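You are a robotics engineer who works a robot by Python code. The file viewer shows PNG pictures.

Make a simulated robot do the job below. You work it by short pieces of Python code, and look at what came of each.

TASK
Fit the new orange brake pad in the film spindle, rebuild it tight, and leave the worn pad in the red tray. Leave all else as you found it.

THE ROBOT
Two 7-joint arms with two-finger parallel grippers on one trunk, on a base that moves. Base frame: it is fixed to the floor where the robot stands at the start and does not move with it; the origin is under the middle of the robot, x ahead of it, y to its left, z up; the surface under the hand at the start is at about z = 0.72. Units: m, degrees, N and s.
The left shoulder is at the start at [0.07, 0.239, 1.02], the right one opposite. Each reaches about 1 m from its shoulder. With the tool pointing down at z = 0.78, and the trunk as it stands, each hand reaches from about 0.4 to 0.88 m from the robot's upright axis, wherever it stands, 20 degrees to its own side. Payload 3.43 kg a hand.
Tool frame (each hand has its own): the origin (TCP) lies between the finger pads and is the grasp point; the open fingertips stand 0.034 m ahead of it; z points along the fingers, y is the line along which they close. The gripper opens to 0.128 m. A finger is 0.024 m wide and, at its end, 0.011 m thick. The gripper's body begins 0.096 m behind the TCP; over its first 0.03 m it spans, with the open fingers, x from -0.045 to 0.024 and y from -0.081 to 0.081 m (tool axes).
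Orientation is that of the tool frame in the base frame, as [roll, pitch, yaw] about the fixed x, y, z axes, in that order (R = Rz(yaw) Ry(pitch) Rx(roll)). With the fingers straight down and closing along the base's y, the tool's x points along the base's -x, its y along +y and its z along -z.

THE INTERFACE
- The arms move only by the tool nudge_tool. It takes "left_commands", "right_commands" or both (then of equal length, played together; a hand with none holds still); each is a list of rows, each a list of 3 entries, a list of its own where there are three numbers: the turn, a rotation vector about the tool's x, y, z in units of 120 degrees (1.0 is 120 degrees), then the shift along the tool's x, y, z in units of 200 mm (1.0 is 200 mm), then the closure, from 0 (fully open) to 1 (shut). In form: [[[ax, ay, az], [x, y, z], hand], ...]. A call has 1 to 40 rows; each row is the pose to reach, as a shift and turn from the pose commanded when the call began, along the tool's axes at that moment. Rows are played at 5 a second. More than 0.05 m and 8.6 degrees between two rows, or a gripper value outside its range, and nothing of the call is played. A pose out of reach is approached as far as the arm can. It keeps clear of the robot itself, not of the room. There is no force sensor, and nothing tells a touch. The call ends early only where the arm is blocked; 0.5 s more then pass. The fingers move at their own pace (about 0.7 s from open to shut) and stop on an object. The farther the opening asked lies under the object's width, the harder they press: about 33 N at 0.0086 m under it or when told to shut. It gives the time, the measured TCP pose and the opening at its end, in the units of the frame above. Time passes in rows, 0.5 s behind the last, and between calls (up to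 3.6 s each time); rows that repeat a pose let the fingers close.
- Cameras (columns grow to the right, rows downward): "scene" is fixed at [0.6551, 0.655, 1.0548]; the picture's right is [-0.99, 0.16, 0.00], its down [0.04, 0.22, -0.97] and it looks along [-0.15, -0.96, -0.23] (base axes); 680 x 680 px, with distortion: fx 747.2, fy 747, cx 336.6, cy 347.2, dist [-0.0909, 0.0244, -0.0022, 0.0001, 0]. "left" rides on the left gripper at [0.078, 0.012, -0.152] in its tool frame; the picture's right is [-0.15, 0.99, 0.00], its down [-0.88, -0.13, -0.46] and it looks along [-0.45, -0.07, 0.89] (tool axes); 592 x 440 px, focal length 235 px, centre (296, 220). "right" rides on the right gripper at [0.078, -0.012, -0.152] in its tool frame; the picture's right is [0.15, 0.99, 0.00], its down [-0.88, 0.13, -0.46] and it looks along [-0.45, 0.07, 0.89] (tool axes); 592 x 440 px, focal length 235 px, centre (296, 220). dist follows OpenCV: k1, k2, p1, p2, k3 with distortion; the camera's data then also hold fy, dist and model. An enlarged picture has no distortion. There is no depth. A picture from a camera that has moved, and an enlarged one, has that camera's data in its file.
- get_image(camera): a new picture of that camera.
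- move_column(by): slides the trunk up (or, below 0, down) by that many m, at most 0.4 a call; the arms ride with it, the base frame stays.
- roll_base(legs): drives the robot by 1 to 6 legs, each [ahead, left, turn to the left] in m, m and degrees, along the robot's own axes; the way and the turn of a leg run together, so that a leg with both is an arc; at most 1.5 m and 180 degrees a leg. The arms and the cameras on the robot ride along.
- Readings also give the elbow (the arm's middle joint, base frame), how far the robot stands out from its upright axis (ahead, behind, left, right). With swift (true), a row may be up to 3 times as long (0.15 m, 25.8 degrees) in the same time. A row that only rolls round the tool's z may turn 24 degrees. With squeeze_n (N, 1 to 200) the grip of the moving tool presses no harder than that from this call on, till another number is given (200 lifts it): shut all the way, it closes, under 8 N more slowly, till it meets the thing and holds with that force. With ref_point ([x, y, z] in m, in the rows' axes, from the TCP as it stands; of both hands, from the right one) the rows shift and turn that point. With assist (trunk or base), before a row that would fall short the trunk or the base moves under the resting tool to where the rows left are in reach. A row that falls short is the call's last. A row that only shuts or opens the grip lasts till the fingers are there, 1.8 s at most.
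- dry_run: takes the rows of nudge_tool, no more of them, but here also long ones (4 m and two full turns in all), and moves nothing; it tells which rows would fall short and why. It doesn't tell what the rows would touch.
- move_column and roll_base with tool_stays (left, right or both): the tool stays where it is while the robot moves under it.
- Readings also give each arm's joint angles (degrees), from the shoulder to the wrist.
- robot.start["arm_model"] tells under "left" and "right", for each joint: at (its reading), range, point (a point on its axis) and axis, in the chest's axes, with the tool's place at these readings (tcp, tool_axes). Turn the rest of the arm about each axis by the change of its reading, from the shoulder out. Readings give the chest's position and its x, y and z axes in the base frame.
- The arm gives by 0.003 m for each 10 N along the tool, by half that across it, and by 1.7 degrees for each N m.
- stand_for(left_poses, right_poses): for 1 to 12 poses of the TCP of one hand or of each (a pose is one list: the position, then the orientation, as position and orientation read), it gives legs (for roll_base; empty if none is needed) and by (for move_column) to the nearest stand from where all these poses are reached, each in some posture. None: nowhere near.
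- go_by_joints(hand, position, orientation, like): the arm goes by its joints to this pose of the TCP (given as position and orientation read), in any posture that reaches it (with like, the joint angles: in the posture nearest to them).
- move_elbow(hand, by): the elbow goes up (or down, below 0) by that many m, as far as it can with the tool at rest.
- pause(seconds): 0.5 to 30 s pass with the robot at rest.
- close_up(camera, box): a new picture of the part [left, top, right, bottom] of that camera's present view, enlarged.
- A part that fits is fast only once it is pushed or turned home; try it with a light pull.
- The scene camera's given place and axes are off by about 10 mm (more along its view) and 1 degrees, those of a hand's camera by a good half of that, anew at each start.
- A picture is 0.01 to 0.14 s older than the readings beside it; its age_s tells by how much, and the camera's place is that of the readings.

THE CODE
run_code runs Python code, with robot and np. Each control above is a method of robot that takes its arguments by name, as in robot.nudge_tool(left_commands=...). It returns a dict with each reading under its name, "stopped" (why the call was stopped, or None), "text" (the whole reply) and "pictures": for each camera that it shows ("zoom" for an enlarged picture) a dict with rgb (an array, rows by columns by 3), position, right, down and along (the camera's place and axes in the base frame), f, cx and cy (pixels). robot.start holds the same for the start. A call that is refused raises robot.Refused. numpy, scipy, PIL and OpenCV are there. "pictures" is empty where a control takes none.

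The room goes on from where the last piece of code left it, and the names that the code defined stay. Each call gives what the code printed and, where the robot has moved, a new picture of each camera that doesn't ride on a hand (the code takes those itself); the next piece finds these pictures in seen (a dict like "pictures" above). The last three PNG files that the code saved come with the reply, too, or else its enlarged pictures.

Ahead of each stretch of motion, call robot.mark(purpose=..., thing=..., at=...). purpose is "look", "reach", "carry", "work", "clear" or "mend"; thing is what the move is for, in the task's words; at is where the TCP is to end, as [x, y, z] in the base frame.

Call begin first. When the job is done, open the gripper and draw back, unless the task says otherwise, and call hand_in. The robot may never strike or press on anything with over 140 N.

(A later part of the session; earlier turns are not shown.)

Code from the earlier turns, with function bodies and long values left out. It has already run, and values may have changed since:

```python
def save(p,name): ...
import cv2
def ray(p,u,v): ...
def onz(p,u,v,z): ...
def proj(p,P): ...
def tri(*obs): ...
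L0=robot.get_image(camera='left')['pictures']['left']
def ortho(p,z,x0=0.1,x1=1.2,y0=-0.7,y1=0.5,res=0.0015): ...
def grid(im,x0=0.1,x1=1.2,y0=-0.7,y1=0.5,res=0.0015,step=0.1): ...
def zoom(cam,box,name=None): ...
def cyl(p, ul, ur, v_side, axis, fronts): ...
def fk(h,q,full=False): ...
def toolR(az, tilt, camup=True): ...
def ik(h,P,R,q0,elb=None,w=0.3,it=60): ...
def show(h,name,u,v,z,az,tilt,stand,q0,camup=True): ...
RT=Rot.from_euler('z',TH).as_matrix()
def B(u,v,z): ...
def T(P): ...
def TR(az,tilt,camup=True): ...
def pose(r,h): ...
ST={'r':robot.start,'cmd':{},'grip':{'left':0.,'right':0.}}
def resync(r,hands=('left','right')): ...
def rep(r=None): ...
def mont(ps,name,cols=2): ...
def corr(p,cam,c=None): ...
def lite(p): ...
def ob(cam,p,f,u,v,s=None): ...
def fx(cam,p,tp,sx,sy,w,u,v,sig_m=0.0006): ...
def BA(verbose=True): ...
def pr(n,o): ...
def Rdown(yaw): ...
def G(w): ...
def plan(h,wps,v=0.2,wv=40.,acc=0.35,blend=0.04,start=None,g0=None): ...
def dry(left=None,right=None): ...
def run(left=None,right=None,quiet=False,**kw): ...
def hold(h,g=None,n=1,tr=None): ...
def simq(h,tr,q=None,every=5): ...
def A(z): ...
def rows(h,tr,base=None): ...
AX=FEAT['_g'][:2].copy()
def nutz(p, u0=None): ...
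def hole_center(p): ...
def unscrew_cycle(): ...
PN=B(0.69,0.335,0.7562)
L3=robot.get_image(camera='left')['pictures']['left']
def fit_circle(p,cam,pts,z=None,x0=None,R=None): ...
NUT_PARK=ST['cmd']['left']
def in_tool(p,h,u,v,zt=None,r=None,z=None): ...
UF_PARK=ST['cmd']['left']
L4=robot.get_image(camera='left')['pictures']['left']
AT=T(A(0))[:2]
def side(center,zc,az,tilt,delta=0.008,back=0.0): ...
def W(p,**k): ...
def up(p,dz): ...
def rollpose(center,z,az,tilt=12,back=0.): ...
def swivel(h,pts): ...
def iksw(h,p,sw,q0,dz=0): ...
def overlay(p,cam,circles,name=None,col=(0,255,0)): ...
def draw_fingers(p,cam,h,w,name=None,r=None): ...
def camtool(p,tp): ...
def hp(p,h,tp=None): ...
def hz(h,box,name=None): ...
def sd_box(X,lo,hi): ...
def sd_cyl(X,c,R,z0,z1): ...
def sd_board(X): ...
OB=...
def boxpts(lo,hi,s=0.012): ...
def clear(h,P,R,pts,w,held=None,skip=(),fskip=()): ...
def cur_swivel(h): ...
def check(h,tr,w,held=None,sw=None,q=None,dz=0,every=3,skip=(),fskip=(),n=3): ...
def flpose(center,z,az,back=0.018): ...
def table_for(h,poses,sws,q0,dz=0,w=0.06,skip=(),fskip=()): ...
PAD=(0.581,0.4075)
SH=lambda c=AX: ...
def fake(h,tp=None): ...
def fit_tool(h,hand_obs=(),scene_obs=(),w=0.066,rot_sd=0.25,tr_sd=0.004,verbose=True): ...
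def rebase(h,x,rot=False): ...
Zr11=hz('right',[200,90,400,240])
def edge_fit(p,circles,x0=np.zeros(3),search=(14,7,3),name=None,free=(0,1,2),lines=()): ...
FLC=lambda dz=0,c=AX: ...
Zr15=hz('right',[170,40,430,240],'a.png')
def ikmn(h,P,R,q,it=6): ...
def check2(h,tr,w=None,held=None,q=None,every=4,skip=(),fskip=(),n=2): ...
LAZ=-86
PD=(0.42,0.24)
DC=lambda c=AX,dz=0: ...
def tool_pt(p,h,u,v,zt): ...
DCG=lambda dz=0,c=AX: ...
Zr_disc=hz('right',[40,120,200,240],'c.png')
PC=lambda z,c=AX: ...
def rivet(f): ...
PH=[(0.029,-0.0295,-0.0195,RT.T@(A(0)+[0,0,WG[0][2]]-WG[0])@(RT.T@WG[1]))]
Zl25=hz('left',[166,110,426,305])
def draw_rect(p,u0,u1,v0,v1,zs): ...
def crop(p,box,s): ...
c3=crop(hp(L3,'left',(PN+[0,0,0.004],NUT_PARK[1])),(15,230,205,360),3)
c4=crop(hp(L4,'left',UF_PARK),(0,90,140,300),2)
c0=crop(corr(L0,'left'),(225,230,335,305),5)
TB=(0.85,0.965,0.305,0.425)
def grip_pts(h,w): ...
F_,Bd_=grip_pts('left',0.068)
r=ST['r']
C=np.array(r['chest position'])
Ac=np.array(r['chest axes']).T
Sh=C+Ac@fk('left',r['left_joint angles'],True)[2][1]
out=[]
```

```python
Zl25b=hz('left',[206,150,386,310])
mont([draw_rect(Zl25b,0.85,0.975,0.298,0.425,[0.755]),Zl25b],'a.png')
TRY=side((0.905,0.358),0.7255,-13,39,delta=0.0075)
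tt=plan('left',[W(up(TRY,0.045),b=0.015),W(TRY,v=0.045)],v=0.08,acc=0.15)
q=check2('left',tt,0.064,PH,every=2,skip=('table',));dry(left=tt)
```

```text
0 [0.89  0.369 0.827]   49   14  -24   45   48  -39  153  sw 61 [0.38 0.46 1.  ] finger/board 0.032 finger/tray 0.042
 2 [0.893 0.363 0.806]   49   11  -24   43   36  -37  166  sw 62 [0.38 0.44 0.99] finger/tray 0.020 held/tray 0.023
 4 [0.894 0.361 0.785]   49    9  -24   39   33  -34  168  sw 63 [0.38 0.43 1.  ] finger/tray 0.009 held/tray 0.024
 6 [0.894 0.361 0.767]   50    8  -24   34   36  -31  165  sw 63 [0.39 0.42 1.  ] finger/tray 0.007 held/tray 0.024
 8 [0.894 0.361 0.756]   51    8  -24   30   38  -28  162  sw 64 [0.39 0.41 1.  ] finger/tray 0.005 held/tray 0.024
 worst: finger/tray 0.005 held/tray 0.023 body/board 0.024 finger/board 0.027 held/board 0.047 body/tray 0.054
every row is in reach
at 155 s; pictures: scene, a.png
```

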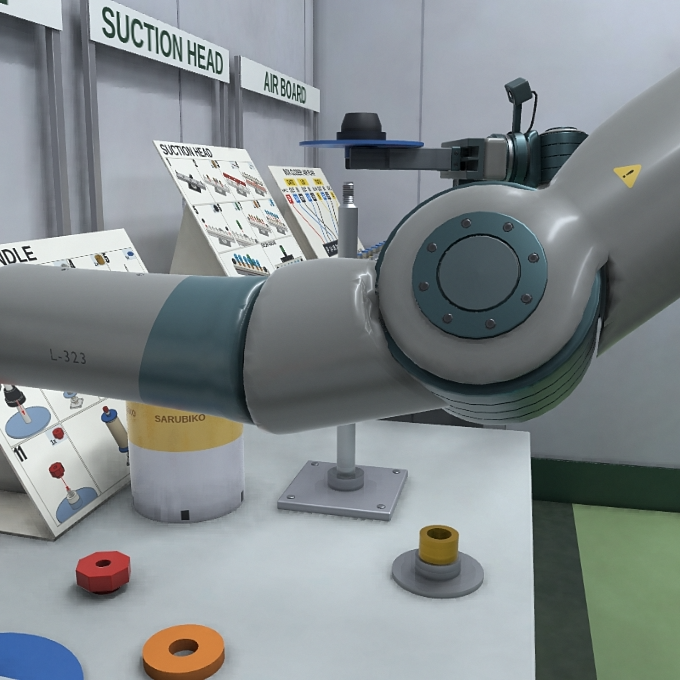

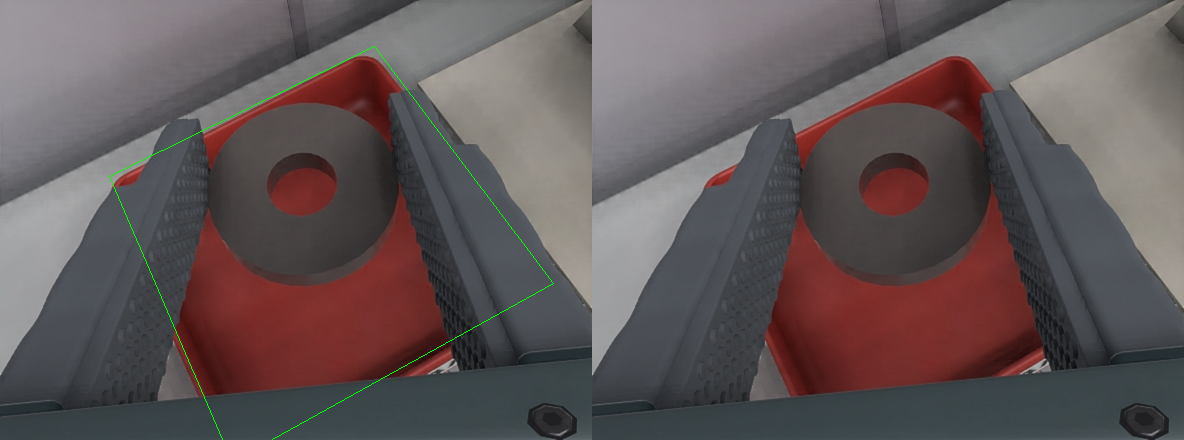

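```python
TRY=side((0.904,0.359),0.7245,-15,38,delta=0.0075)
tt=plan('left',[W(up(TRY,0.045),b=0.015),W(TRY,v=0.04)],v=0.08,acc=0.15)
dry(left=tt);r=run(left=tt)
Za=hz('left',[186,110,406,310])
mont([draw_rect(Za,0.848,0.973,0.30,0.427,[0.755]),Za],'a.png')
```

```text
every row is in reach
t 157.9 stopped None chest [0.0307, 0.1174, 1.2509] base [0.0242, 0.1183, -21.5]
  left T [0.8939 0.3627 0.7572] err mm [1.4 0.6 2.3] deg [ 0.3 -0.2  0.2] w 0.0566 q [47.6, 6.1, -11.4, 34.6, 34.2, -31.8, 152.2] elb [0.38 0.4  0.99]
  right T [ 0.5438 -0.0809  1.0796] err mm [0.7 0.2 1.6] deg [-0.1 -0.  -0.1] w 0.0389 q [27.5, 59.3, -53.3, 142.9, -26.4, -52.5, -101.7] elb [ 0.19 -0.47  1.05]
at 158 s; pictures: scene, a.png
```

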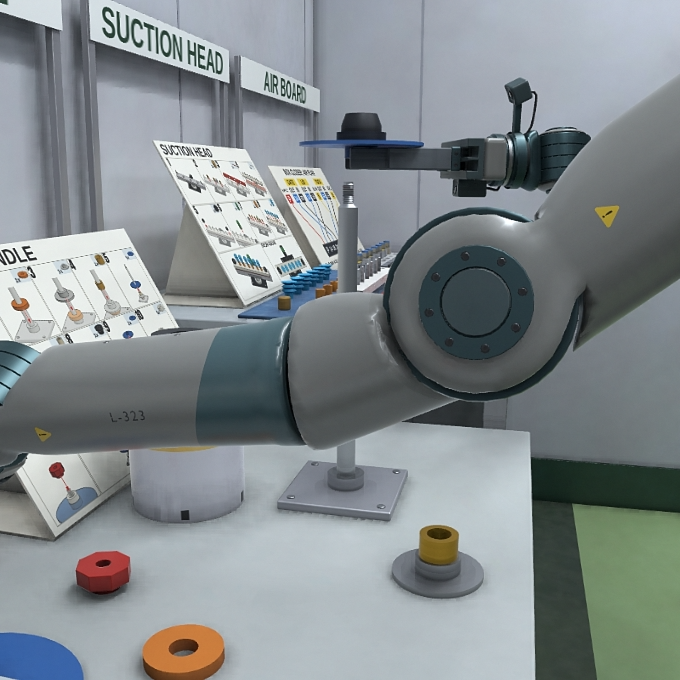

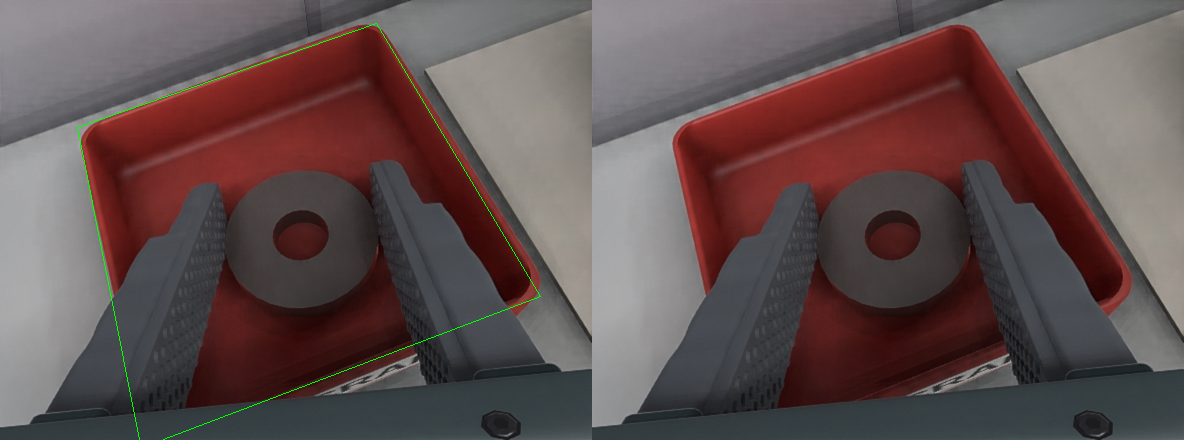

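```python
robot.mark(purpose='clear',thing='worn brake pad in the red tray',at=up(TRY,0.07)[0].tolist())
r=run(left=hold('left',G(0.065),1),quiet=True);Za=hz('left',[186,110,406,310])
PAZ=-28
PG=side(PAD,0.7208,PAZ,22,delta=0.0075)
robot.mark(purpose='reach',thing='new orange brake pad',at=PG[0].tolist())
t1=plan('left',[W(side((0.90,0.361),0.775,-17,37,delta=0.0075),v=0.1,b=0.015),W(side((0.78,0.39),0.80,-32,30),g=G(0.078),b=0.06),W(up(PG,0.065),b=0.04),W(up(PG,0.016),v=0.08)],v=0.2,acc=0.3)
q=check2('left',t1,None,every=3);dry(left=t1)
```

```text
0 [0.892 0.362 0.761]   49    6  -11   32   36  -31  150  sw 76 [0.39 0.4  0.99] finger/tray 0.004 finger/table 0.011
 3 [0.862 0.372 0.81 ]   41   11  -11   55   37  -43  153  sw 73 [0.34 0.44 0.95] finger/tray 0.025 finger/board 0.034
 6 [0.749 0.399 0.824]   24   21   -8   81   54  -49  144  sw 64 [0.24 0.51 0.9 ] fore/benchL 0.056 finger/nut 0.063
 9 [0.631 0.411 0.816]    5   24   -2  100   56  -45  146  sw 59 [0.11 0.53 0.86] fore/benchL 0.038 finger/uflange 0.051
12 [0.564 0.417 0.782]   -6   24   -0  104   61  -37  140  sw 54 [0.03 0.54 0.86] fore/benchL 0.030 finger/newpad 0.030
14 [0.564 0.417 0.761]   -6   24   -2  101   64  -34  136  sw 53 [0.03 0.54 0.86] finger/newpad 0.013 finger/table 0.017
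 worst: finger/tray 0.004 finger/table 0.011 finger/newpad 0.013 finger/uflange 0.025 finger/board 0.027 fore/benchL 0.029
every row is in reach
at 158 s; pictures: scene, 259_zoom.png
```

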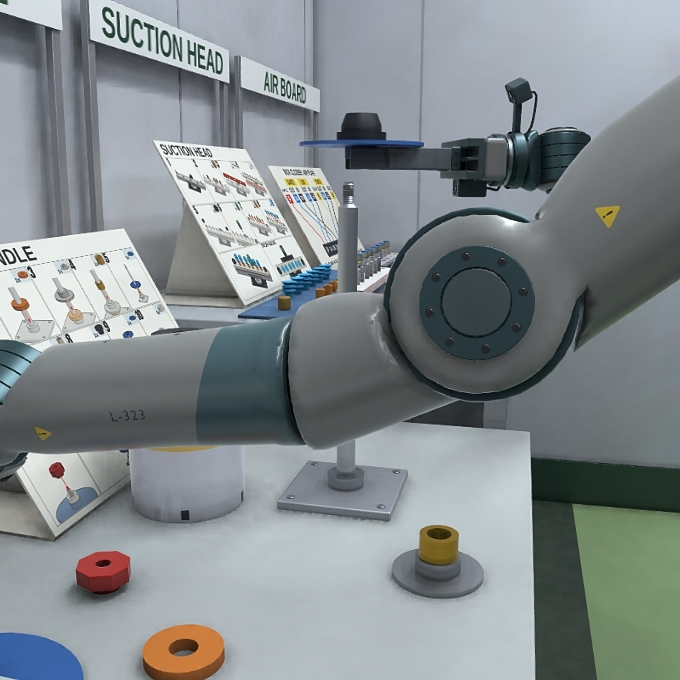

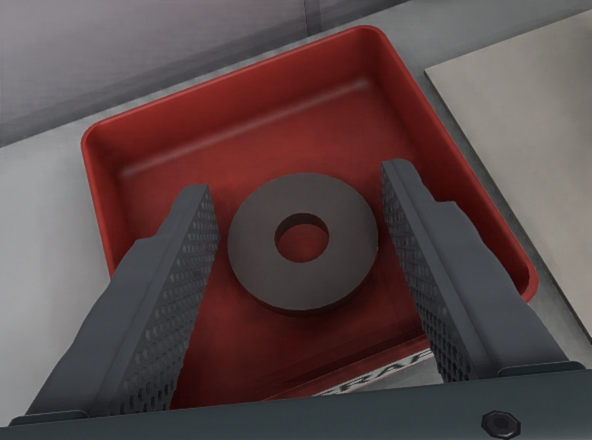

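```python
PAZ=-25;PG=side(PAD,0.7208,PAZ,22,delta=0.0075)
t1=plan('left',[W(side((0.90,0.361),0.775,-17,37,delta=0.0075),v=0.1,b=0.015),W(side((0.78,0.39),0.80,-30,30),g=G(0.078),b=0.06),W(up(PG,0.065),b=0.04),W(up(PG,0.016),v=0.08)],v=0.2,acc=0.3)
q=check2('left',t1,None,every=0);print(np.round(q));dry(left=t1)
r=run(left=t1);print('swivel',cur_swivel('left'))
PADB=B(*PAD,0)[:2]
Zl26=hz('left',[206,160,386,295])
x,o=edge_fit(Zl26,[(*PADB,0.7195,0.029,-40,40),(*PADB,0.7295,0.029,-180,176),(*PADB,0.7295,0.0107,-180,176)]);mont([o,Zl26],'a.png')
Zs27=zoom('scene',[125,560,255,680]);mont([draw_fingers(Zs27,'scene','left',0.078,r=fake('left')),Zs27],'b.png')
```

```text
worst: finger/tray 0.004 finger/table 0.011 finger/newpad 0.013 finger/uflange 0.026 finger/board 0.027 body/board 0.031
[ -7.  23.  -2. 102.  58. -32. 142.]
every row is in reach
t 162.4 stopped None chest [0.0297, 0.1183, 1.2517] base [0.0242, 0.1183, -21.5]
  left T [0.5644 0.4144 0.763 ] err mm [ 1.1 -1.3  2.3] deg [0.1 0.2 0.1] w 0.0782 q [-7.0, 23.2, -1.8, 103.4, 57.2, -32.5, 142.6] elb [0.03 0.53 0.86]
  right T [ 0.5436 -0.0802  1.0798] err mm [0.5 0.9 1.8] deg [-0.2 -0.1 -0.2] w 0.0389 q [27.6, 59.2, -53.3, 142.6, -26.2, -52.3, -101.7] elb [ 0.19 -0.47  1.05]
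swivel 54.431693316629115
edge fit: shift T mm [ 1.7  1.5 -0.5] inliers 201/201
at 162 s; pictures: scene, a.png, b.png
```

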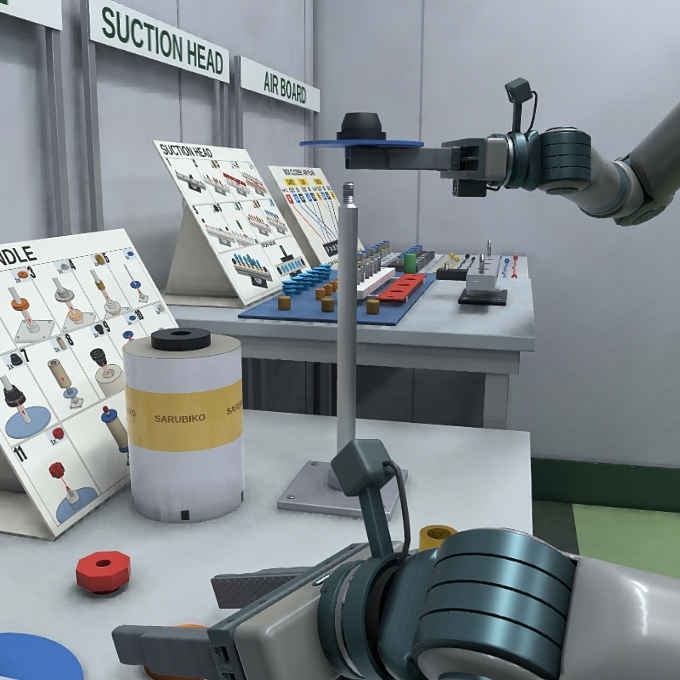

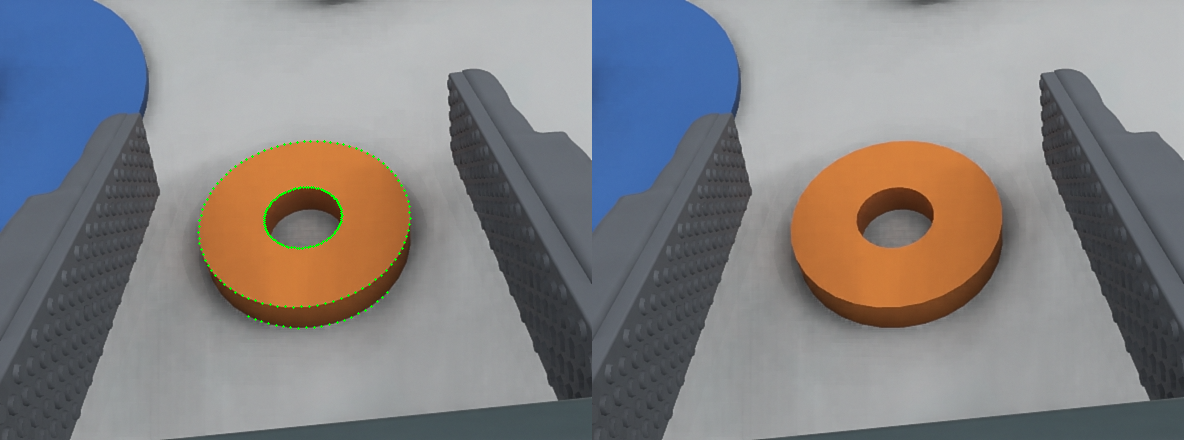

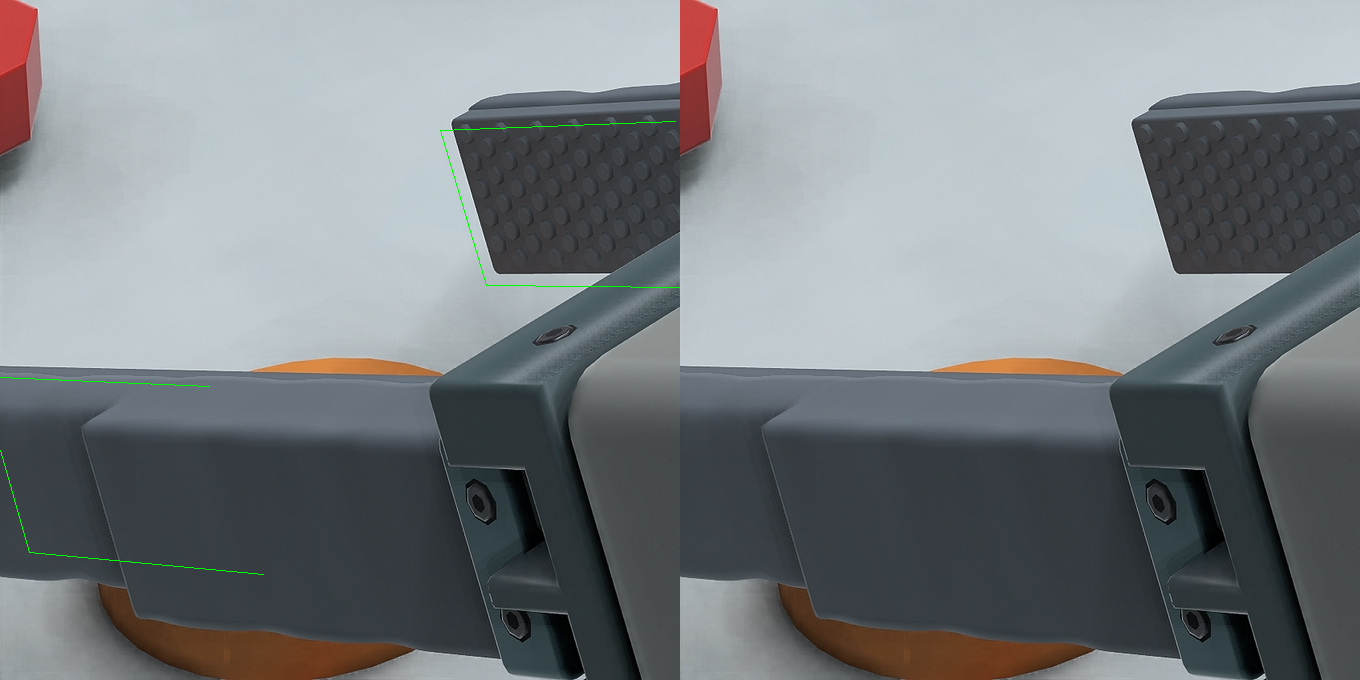

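```python
rebase('left',np.r_[-x[:2],0.001,0,0,0])
t1=plan('left',[W(PG,g=G(0.070))],v=0.04,acc=0.12)
r=run(left=t1)
Zl27=hz('left',[206,160,386,295])
NPC=lambda c,z:[(*c,z,0.029,-30,30),(*c,z+0.01,0.029,-55,55),(*c,z+0.01,0.029,115,245),(*c,z+0.01,0.0107,-180,176)]
x,o=edge_fit(Zl27,NPC(PADB,0.7195));mont([o,Zl27],'a.png')
Zs28=zoom('scene',[125,560,255,680]);mont([draw_fingers(Zs28,'scene','left',0.070,r=fake('left')),Zs28],'b.png')
```

```text
t 164.0 stopped None chest [0.0296, 0.1181, 1.2518] base [0.0242, 0.1183, -21.5]
  left T [0.5645 0.417  0.7444] err mm [ 1.2  1.2 -0.3] deg [ 0.1 -0.3  0.1] w 0.0702 q [-6.8, 23.7, -3.3, 100.0, 60.8, -29.3, 138.5] elb [0.03 0.53 0.86]
  right T [ 0.5435 -0.0805  1.0798] err mm [0.4 0.6 1.8] deg [-0.2 -0.1 -0.2] w 0.0389 q [27.6, 59.2, -53.3, 142.6, -26.2, -52.3, -101.7] elb [ 0.19 -0.47  1.05]
edge fit: shift T mm [ 0.3 -0.4  1.8] inliers 167/167
at 164 s; pictures: scene, a.png, b.png
```

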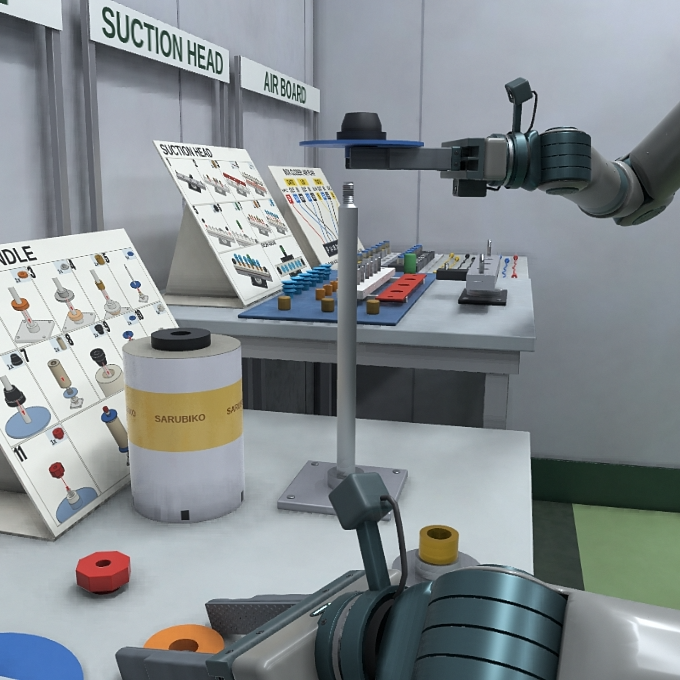

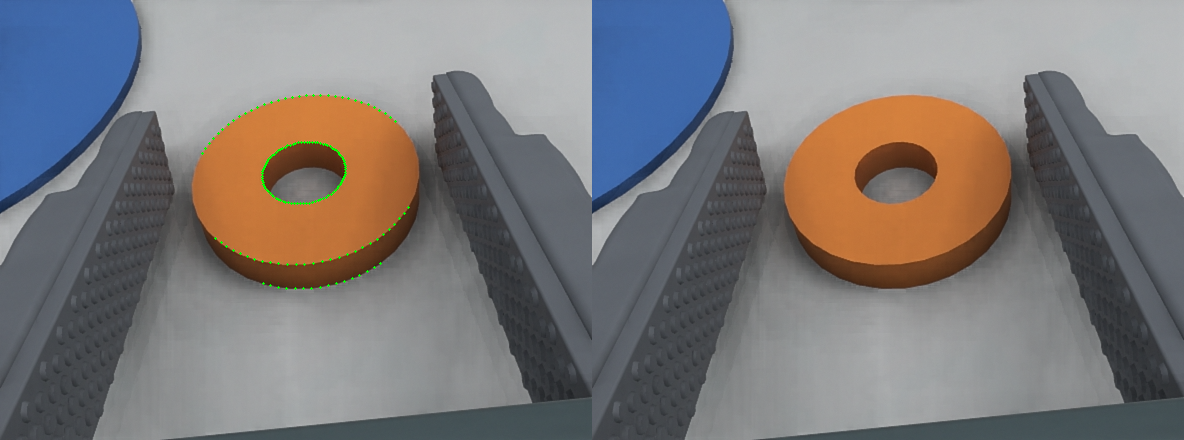

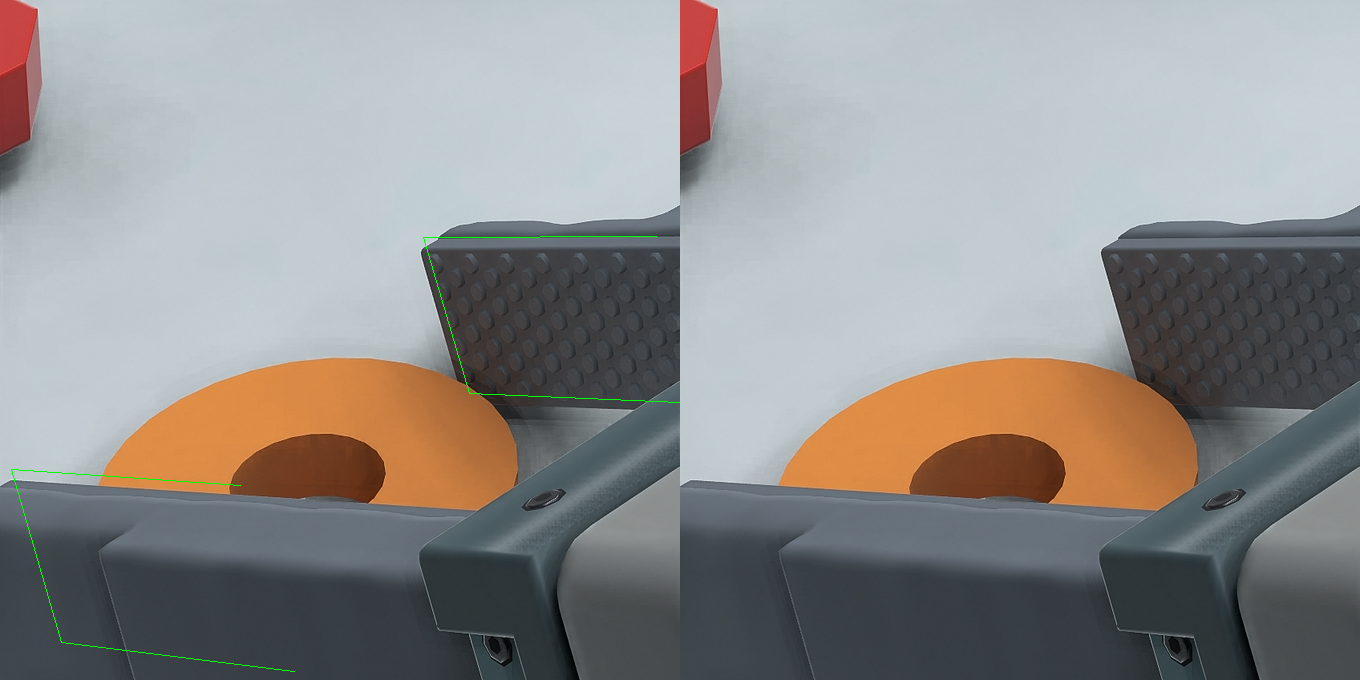

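```python
rebase('left',np.r_[0,0,-0.0012,0,0,0])
t1=[(PG[0],PG[1],G(0.066))];t1+=hold('left',1.0,1,t1)
r=run(left=t1)
Zl28=hz('left',[206,160,386,295])
x,o=edge_fit(Zl28,NPC(PADB,0.7195));mont([o,Zl28],'a.png')
P,R=ST['cmd']['left'];PAD_IN=R.T@(np.r_[PADB,0.7195]+x-P);print('pad bottom centre in tool',PAD_IN)
def put(c,z,az,tilt,off):
    R=TR(az,tilt);return np.r_[c[:2],z]-R@off,R
OB.pop('newpad')
PH=[(0.029,0,0.01,PAD_IN)]
PTOP=put(AX,1.062,LAZ,22,PAD_IN)
t1=plan('left',[W(up(PG,0.09),v=0.12,b=0.05),W(put(B(0.545,0.19,0),1.075,-76,22,PAD_IN),b=0.05),W(up(PTOP,0.012),b=0.01,v=0.12),W(PTOP,v=0.05)],v=0.2,acc=0.3)
q=check2('left',t1,0.058,PH,every=3);dry(left=t1)
```

```text
t 165.1 stopped None chest [0.0298, 0.1182, 1.2517] base [0.0242, 0.1183, -21.5]
  left T [0.5652 0.4165 0.7449] err mm [1.9 0.7 0.2] deg [ 0.1 -0.1  0.2] w 0.0567 q [-6.8, 23.6, -3.1, 100.3, 60.2, -29.8, 139.2] elb [0.03 0.53 0.86]
  right T [ 0.5436 -0.0802  1.0798] err mm [0.5 0.9 1.8] deg [-0.1 -0.  -0. ] w 0.0389 q [27.6, 59.2, -53.3, 142.6, -26.2, -52.3, -101.7] elb [ 0.19 -0.47  1.05]
edge fit: shift T mm [0.5 0.1 2.1] inliers 161/167
pad bottom centre in tool [-0.0139 -0.0003  0.0271]
 0 [0.563 0.416 0.75 ]   -7   23   -3  101   60  -30  140  sw 54 [0.03 0.53 0.86] finger/table 0.007 held/table 0.008
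 3 [0.563 0.413 0.815]   -6   23    1  110   52  -40  150  sw 57 [0.03 0.53 0.86] fore/benchL 0.049 body/benchL 0.061
 6 [0.557 0.362 0.904]    0   29   -2  119   59  -52  154  sw 54 [0.08 0.57 0.88] fore/benchL 0.084 fore/itemsL 0.095
 9 [0.549 0.291 0.994]   14   32   -9  122   71  -63  155  sw 54 [0.16 0.59 0.91] fore/benchL 0.092 fore/itemsL 0.097
12 [0.541 0.218 1.08 ]   32   29  -16  120   83  -74  156  sw 56 [0.26 0.57 0.95] upper/benchL 0.050 upper/itemsL 0.059
15 [0.537 0.142 1.097]   39   22  -24  115   85  -76  154  sw 58 [0.32 0.52 0.96] held/shaft 0.020 finger/shaft 0.031
18 [0.536 0.109 1.085]   39   19  -26  113   84  -76  151  sw 59 [0.32 0.49 0.95] held/shaft 0.021 finger/shaft 0.021
 worst: finger/table 0.007 held/table 0.008 held/shaft 0.020 finger/shaft 0.021 body/table 0.023 finger/uflange 0.030
every row is in reach
at 165 s; pictures: scene, a.png
```

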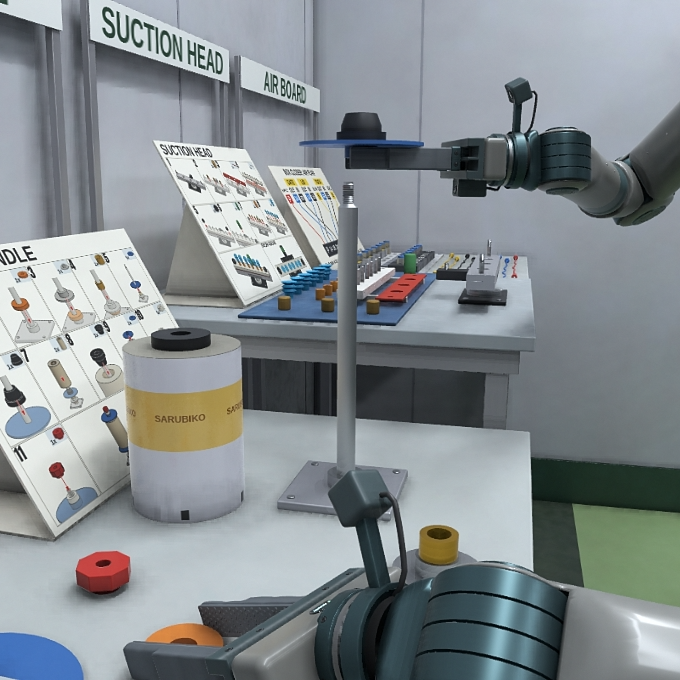

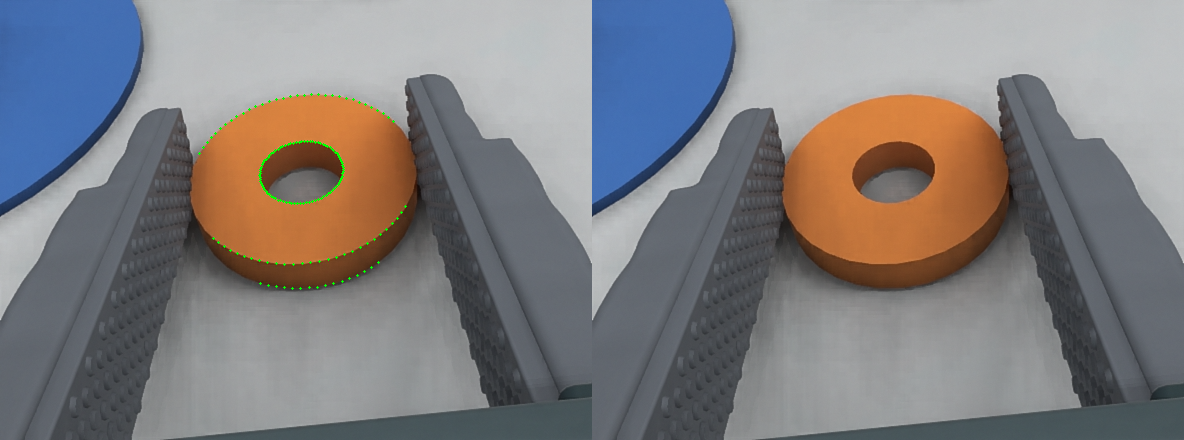

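```python
robot.mark(purpose='carry',thing='new orange brake pad onto the shaft',at=put(AX,0.7435,LAZ,22,PAD_IN)[0].tolist())
r=run(left=t1);print('swivel',cur_swivel('left'))
Zl29=hz('left',[206,170,386,305])
x,o=edge_fit(Zl29,NPC(AX,1.062))
Zr20=hz('right',[50,150,190,255])
xs,o2=edge_fit(Zr20,[(*AX,1.0535,0.005,-180,176),(*AX,1.0285,0.01,-100,100)],lines=[(*AX,0.01,1.01,1.027)],free=(0,1,2))
xp,o3=edge_fit(Zr20,[(*AX,1.062,0.029,-60,60),(*AX,1.072,0.029,-60,60)])
mont([o,Zl29,o2,o3],'a.png')
Zr21=hz('right',[170,40,430,240]);mont([Zr15,Zr21],'b.png')
```

```text
t 169.9 stopped None chest [0.0307, 0.1168, 1.2493] base [0.0242, 0.1183, -21.5]
  left T [0.5382 0.1095 1.0856] err mm [2.3 0.4 0.5] deg [0.2 0.1 0.2] w 0.0567 q [39.9, 19.9, -27.1, 113.6, 84.1, -75.5, 152.6] elb [0.33 0.5  0.96]
  right T [ 0.5436 -0.0809  1.0796] err mm [0.5 0.3 1.6] deg [-0.   0.  -0.1] w 0.0389 q [27.6, 59.3, -53.3, 142.9, -26.2, -52.5, -101.7] elb [ 0.19 -0.47  1.04]
swivel 57.98261300466447
edge fit: shift T mm [ 0.  -0.2 -0. ] inliers 167/167
edge fit: shift T mm [ 10.   19.3 -13. ] inliers 84/169
edge fit: shift T mm [-0.2  0.2 -1.4] inliers 50/62
at 170 s; pictures: scene, a.png, b.png
```

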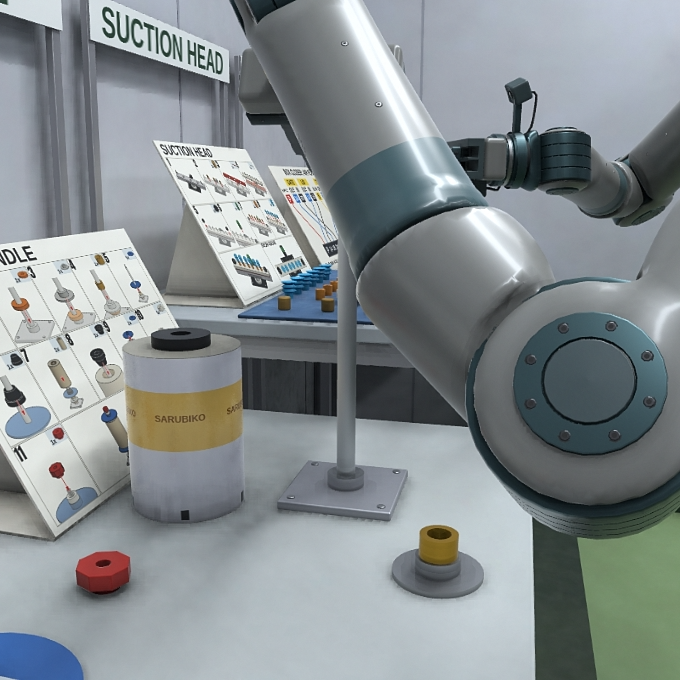

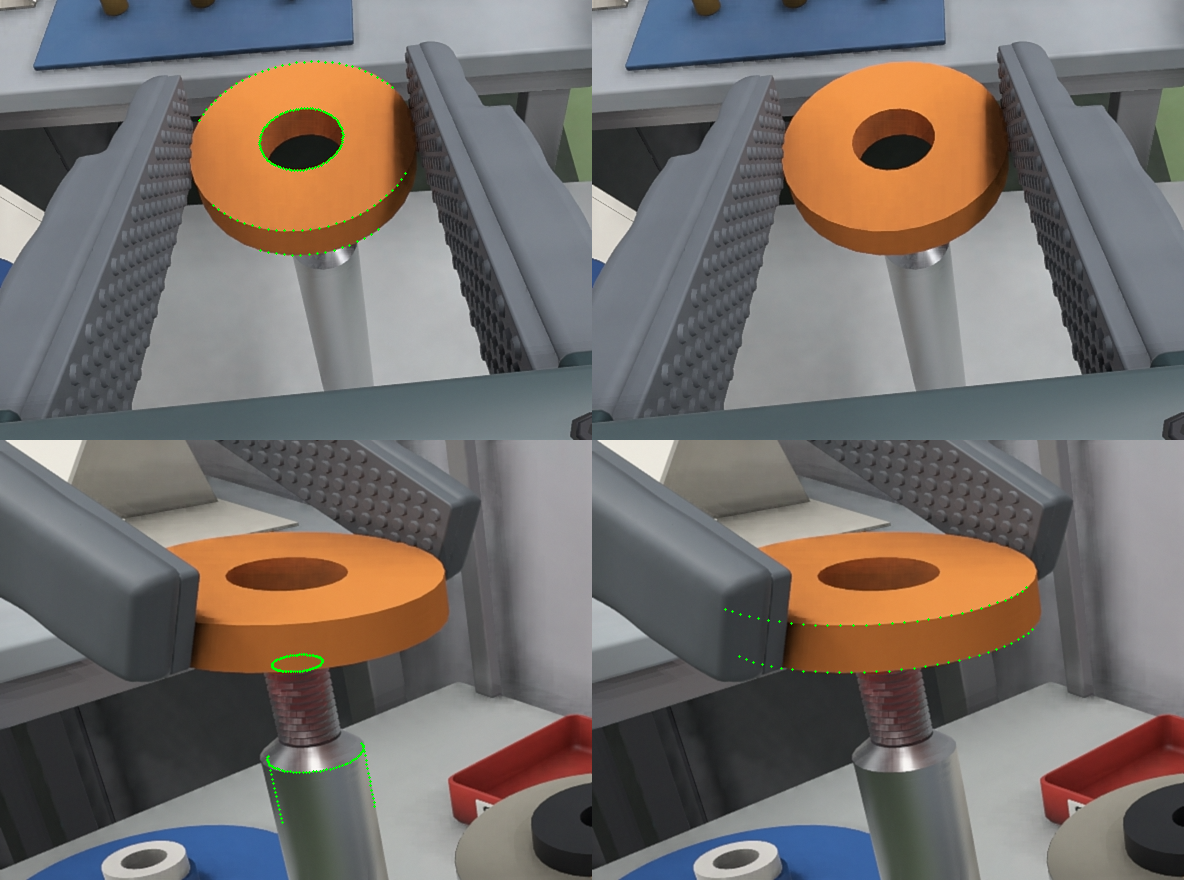

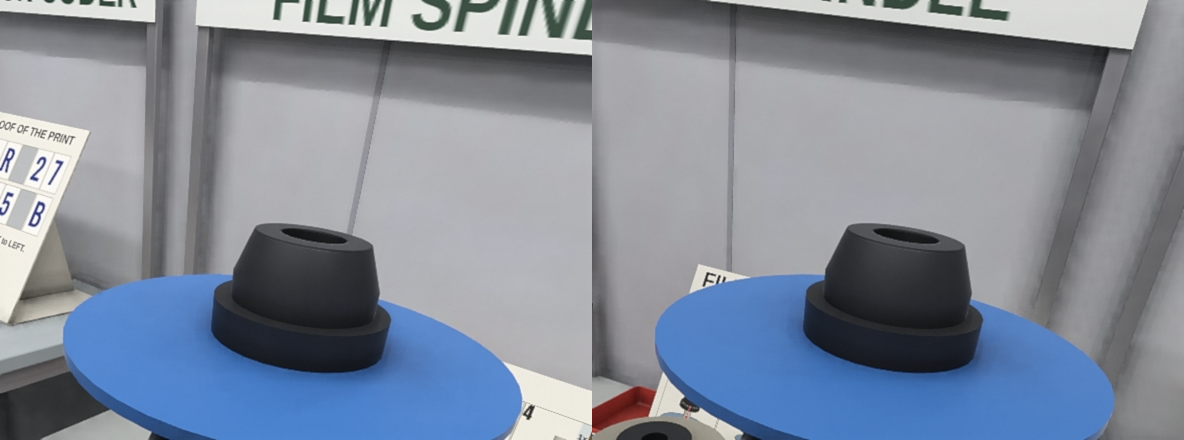

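```python
def lateral(p,u,v):
    o,d=ray(p,u,v);t=d[:2]/np.linalg.norm(d[:2]);n=np.array([-t[1],t[0]]);D=(AX-o[:2])@t
    return n,n@(o[:2]-AX),o[2]+d[2]/np.linalg.norm(d[:2])*D
def offset2(views):
    N=[];b=[]
    for p,part,shaft in views:
        n,a,za=lateral(p,*part);n2,c,zc=lateral(p,*shaft);N.append(n);b.append(a-c)
        print('  part %.1f shaft %.1f mm; z %.4f %.4f'%(a*1e3,c*1e3,za,zc),'n',np.round(T(np.r_[n,0])[:2],2))
    e=np.r_[np.linalg.lstsq(np.array(N),np.array(b),rcond=None)[0],0];print('part minus shaft, T mm',np.round(T(e)*1e3,1));return e
e=offset2([(Zr20,(286.5,134),(312,311)),(Zl29,(302,139),(326,249))])
print(T(onz(Zl29,326,249,1.0285))-T(onz(Zl29,302,139,1.072)))
overlay(Zl29,'fix',[(*AX,1.0285,0.01),(*AX,0.98,0.01),(*AX,0.94,0.01)],'a.png');
```

```text
part 0.9 shaft 3.0 mm; z 1.0706 1.0273 n [-0.83  0.56]
  part -0.3 shaft -1.6 mm; z 1.0717 1.0217 n [0.99 0.15]
part minus shaft, T mm [ 1.6 -1.5  0. ]
[-0.002   0.0042 -0.0435]
at 170 s; pictures: a.png
```

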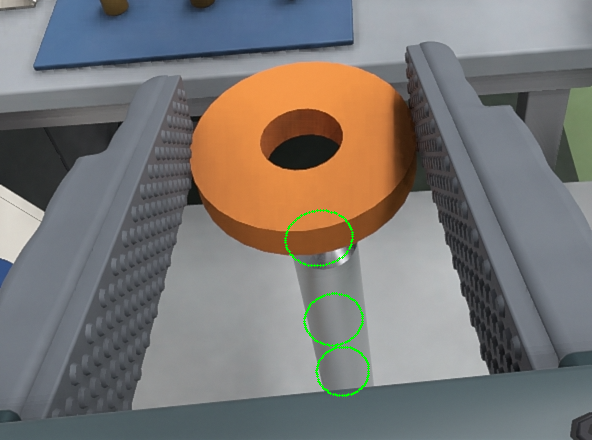

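```python
rebase('left',np.r_[e*[0.9,0.9,0],0,0,0])
t1=plan('left',[W(put(AX,1.05,LAZ,22,PAD_IN),b=0.004),W(put(AX,1.0,LAZ,22,PAD_IN))],v=0.035,acc=0.12)
r=run(left=t1)
Zl30=hz('left',[206,170,386,305]);x,o=edge_fit(Zl30,[(*AX,1.0,0.029,-30,30),(*AX,1.01,0.029,-55,55)])
Zr22=hz('right',[50,180,210,300]);mont([o,Zr22],'a.png')
```

```text
t 172.6 stopped None chest [0.0305, 0.1164, 1.2491] base [0.0242, 0.1183, -21.5]
  left T [0.5369 0.112  1.0228] err mm [ 1.   2.8 -0.3] deg [-0.   0.   0.3] w 0.0567 q [33.5, 20.1, -27.4, 111.3, 83.0, -73.1, 144.7] elb [0.29 0.5  0.93]
  right T [ 0.5436 -0.0811  1.0797] err mm [0.5 0.1 1.7] deg [ 0.   0.  -0.1] w 0.0389 q [27.7, 59.3, -53.3, 142.9, -26.1, -52.5, -101.8] elb [ 0.19 -0.47  1.05]
edge fit: shift T mm [ 0.2 -0.6 -0.7] inliers 43/44
at 173 s; pictures: scene, a.png
```

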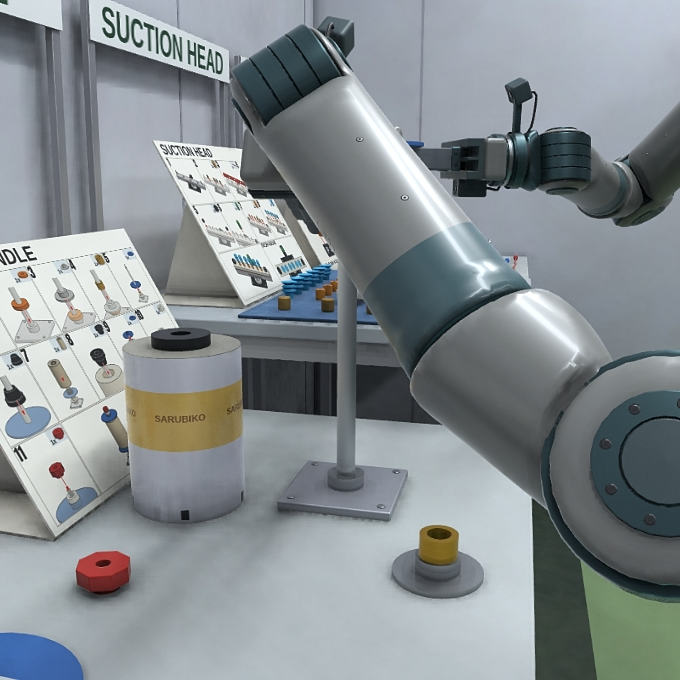

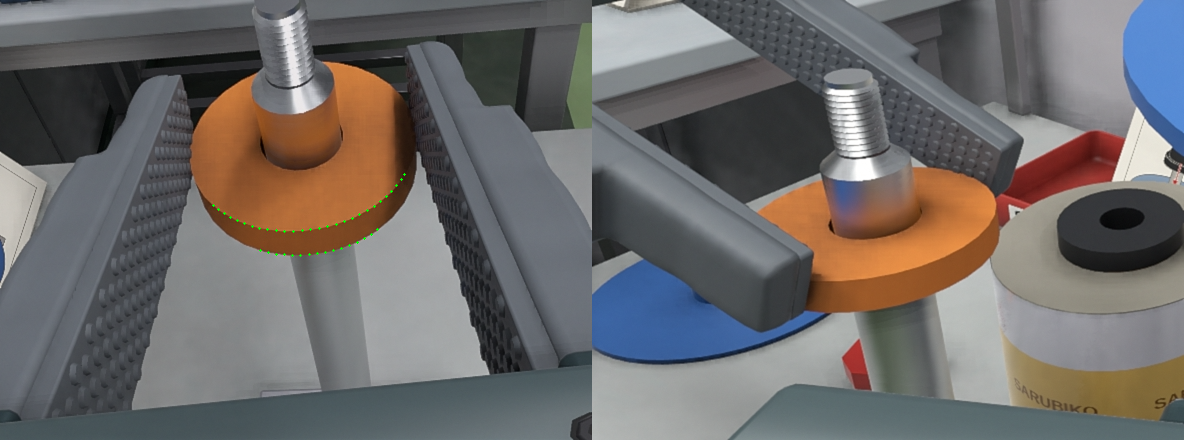

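```python
NP=put(AX,0.7428,LAZ,22,PAD_IN)
t1=plan('left',[W(up(NP,0.015),v=0.08,b=0.004),W(NP,v=0.025)],v=0.15,acc=0.15)
check2('left',t1,0.058,PH,every=0,fskip=('shaft',));t1+=hold('left',None,1,t1)
r=run(left=t1);print('swivel',cur_swivel('left'))
Zl31=hz('left',[196,150,396,300]);x,o=edge_fit(Zl31,[(*AX,0.7435,0.029,-30,30),(*AX,0.7535,0.029,-55,55)])
for f in('rA','rB','rC','rD'): print(f,proj(Zl31,rivet(f)))
mont([o,Zl31],'a.png')
```

```text
worst: finger/plate 0.010 held/plate 0.011 finger/table 0.022 held/table 0.023 body/disc 0.029 body/roll 0.037
t 177.0 stopped None chest [0.0298, 0.1177, 1.2495] base [0.0241, 0.1183, -21.5]
  left T [0.5373 0.1117 0.7686] err mm [1.4 2.6 2.7] deg [-0.1 -0.1  0.2] w 0.0567 q [19.3, 16.0, -30.0, 84.1, 86.5, -63.7, 105.6] elb [0.21 0.47 0.87]
  right T [ 0.5445 -0.0816  1.0794] err mm [ 1.4 -0.5  1.4] deg [-0.2 -0.1 -0.2] w 0.0389 q [27.7, 59.2, -53.3, 142.9, -26.1, -52.5, -101.8] elb [ 0.19 -0.47  1.05]
swivel 59.56685219390439
edge fit: shift T mm [ 0.   0.2 -0.4] inliers 44/44
rA [[132.4117 383.2646]]
rB [[495.1309 366.9473]]
rC [[447.127  115.4743]]
rD [[177.7102 137.8203]]
at 177 s; pictures: scene, a.png
```

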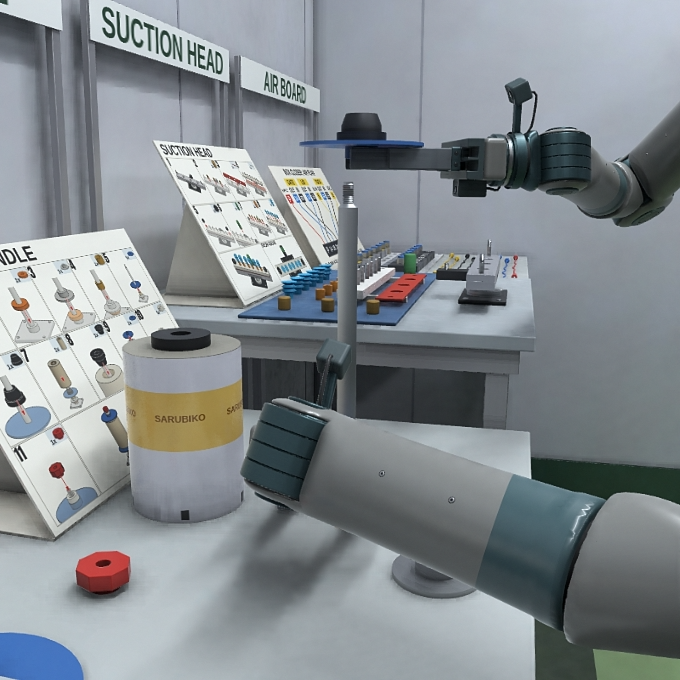

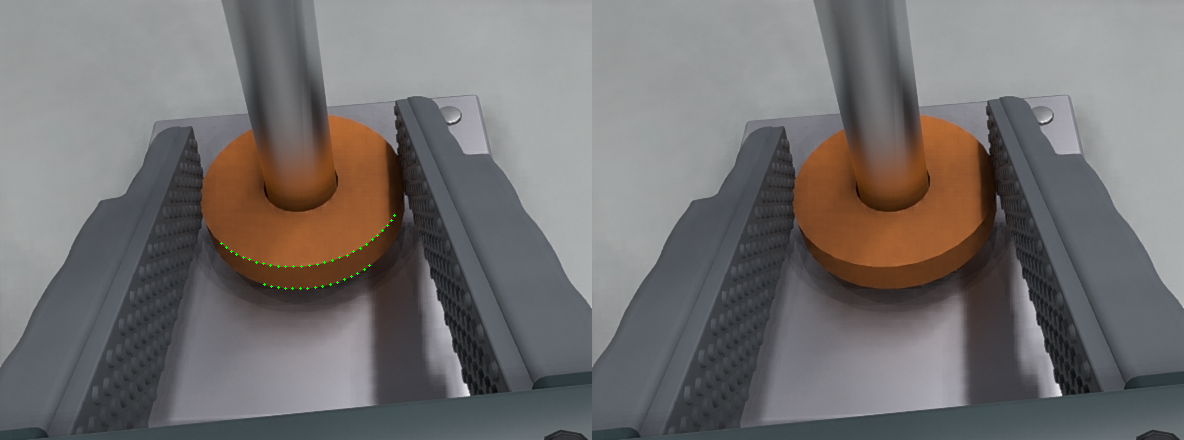

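```python
robot.mark(purpose='clear',thing='new orange brake pad',at=side(AT,0.78,LAZ,22,back=0.10)[0].tolist())
r=run(left=hold('left',G(0.072),1),quiet=True);Za=hz('left',[196,150,396,300])
DP=side(PD,0.7262,-75,22)
robot.mark(purpose='reach',thing='steel brake disc with the brass spacer',at=DP[0].tolist())
t1=plan('left',[W(side(AT,0.765,LAZ,22,back=0.06),v=0.1,b=0.02),W(side((0.49,0.23),0.79,-80,22,back=0.02),b=0.03),W(side(PD,0.785,-75,22,back=0.05),g=G(0.062),b=0.025),W(side(PD,0.738,-75,22,back=0.03),v=0.08)],v=0.15,acc=0.25)
q=check2('left',t1,None,every=3);dry(left=t1)
r=run(left=t1);print('swivel',cur_swivel('left'))
PDB=B(*PD,0)[:2];dz=-0.034
Zl32=hz('left',[196,110,396,260])
x,o=edge_fit(Zl32,[(*PDB,0.7585+dz,0.04,-25,25),(*PDB,0.7585+dz,0.02,-60,60),(*PDB,0.7725+dz,0.02,-70,70),(*PDB,0.793+dz,0.017,-180,176),(*PDB,0.793+dz,0.0107,-180,176)],lines=[(*PDB,0.017,0.776+dz,0.79+dz)]);mont([o,Za],'a.png')
Zs29=zoom('scene',[290,420,400,530],'b.png')
```

```text
0 [0.536 0.113 0.767]   20   16  -30   83   87  -64  105  sw 59 [0.21 0.47 0.87] finger/plate 0.012 finger/table 0.024
 3 [0.532 0.162 0.786]   19   21  -27   87   90  -67  106  sw 55 [0.2  0.5  0.87] finger/plate 0.031 body/disc 0.039
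 6 [0.5   0.234 0.805]   12   29  -22   97   93  -66  109  sw 49 [0.15 0.56 0.88] finger/disc 0.035 fore/benchL 0.053
 9 [0.44  0.289 0.811]   -1   35  -14  107   96  -62  109  sw 40 [0.07 0.6  0.9 ] finger/disc 0.028 fore/benchL 0.037
12 [0.406 0.294 0.778]   -8   35  -13  108   95  -59  104  sw 38 [0.03 0.6  0.89] finger/disc 0.020 finger/table 0.034
14 [0.407 0.287 0.762]   -7   33  -14  105   95  -58  103  sw 39 [0.03 0.59 0.89] finger/disc 0.013 finger/table 0.018
 worst: finger/plate 0.012 finger/disc 0.013 finger/table 0.018 finger/shaft 0.026 body/disc 0.029 body/table 0.035
every row is in reach
t 181.6 stopped None chest [0.0301, 0.1184, 1.2501] base [0.0242, 0.1183, -21.5]
  left T [0.4095 0.2914 0.7634] err mm [2.2 4.  1.5] deg [ 0.  -0.1 -0. ] w 0.0617 q [-7.4, 33.6, -13.0, 105.4, 95.2, -58.9, 102.3] elb [0.03 0.59 0.89]
  right T [ 0.5445 -0.0808  1.0801] err mm [1.4 0.3 2.1] deg [-0.2 -0.1 -0.1] w 0.0389 q [27.7, 59.2, -53.3, 142.7, -26.1, -52.4, -101.7] elb [ 0.19 -0.47  1.05]
swivel 38.8392564463173
edge fit: shift T mm [-0.9 -4.5 -0.8] inliers 273/288
at 182 s; pictures: scene, a.png, b.png
```

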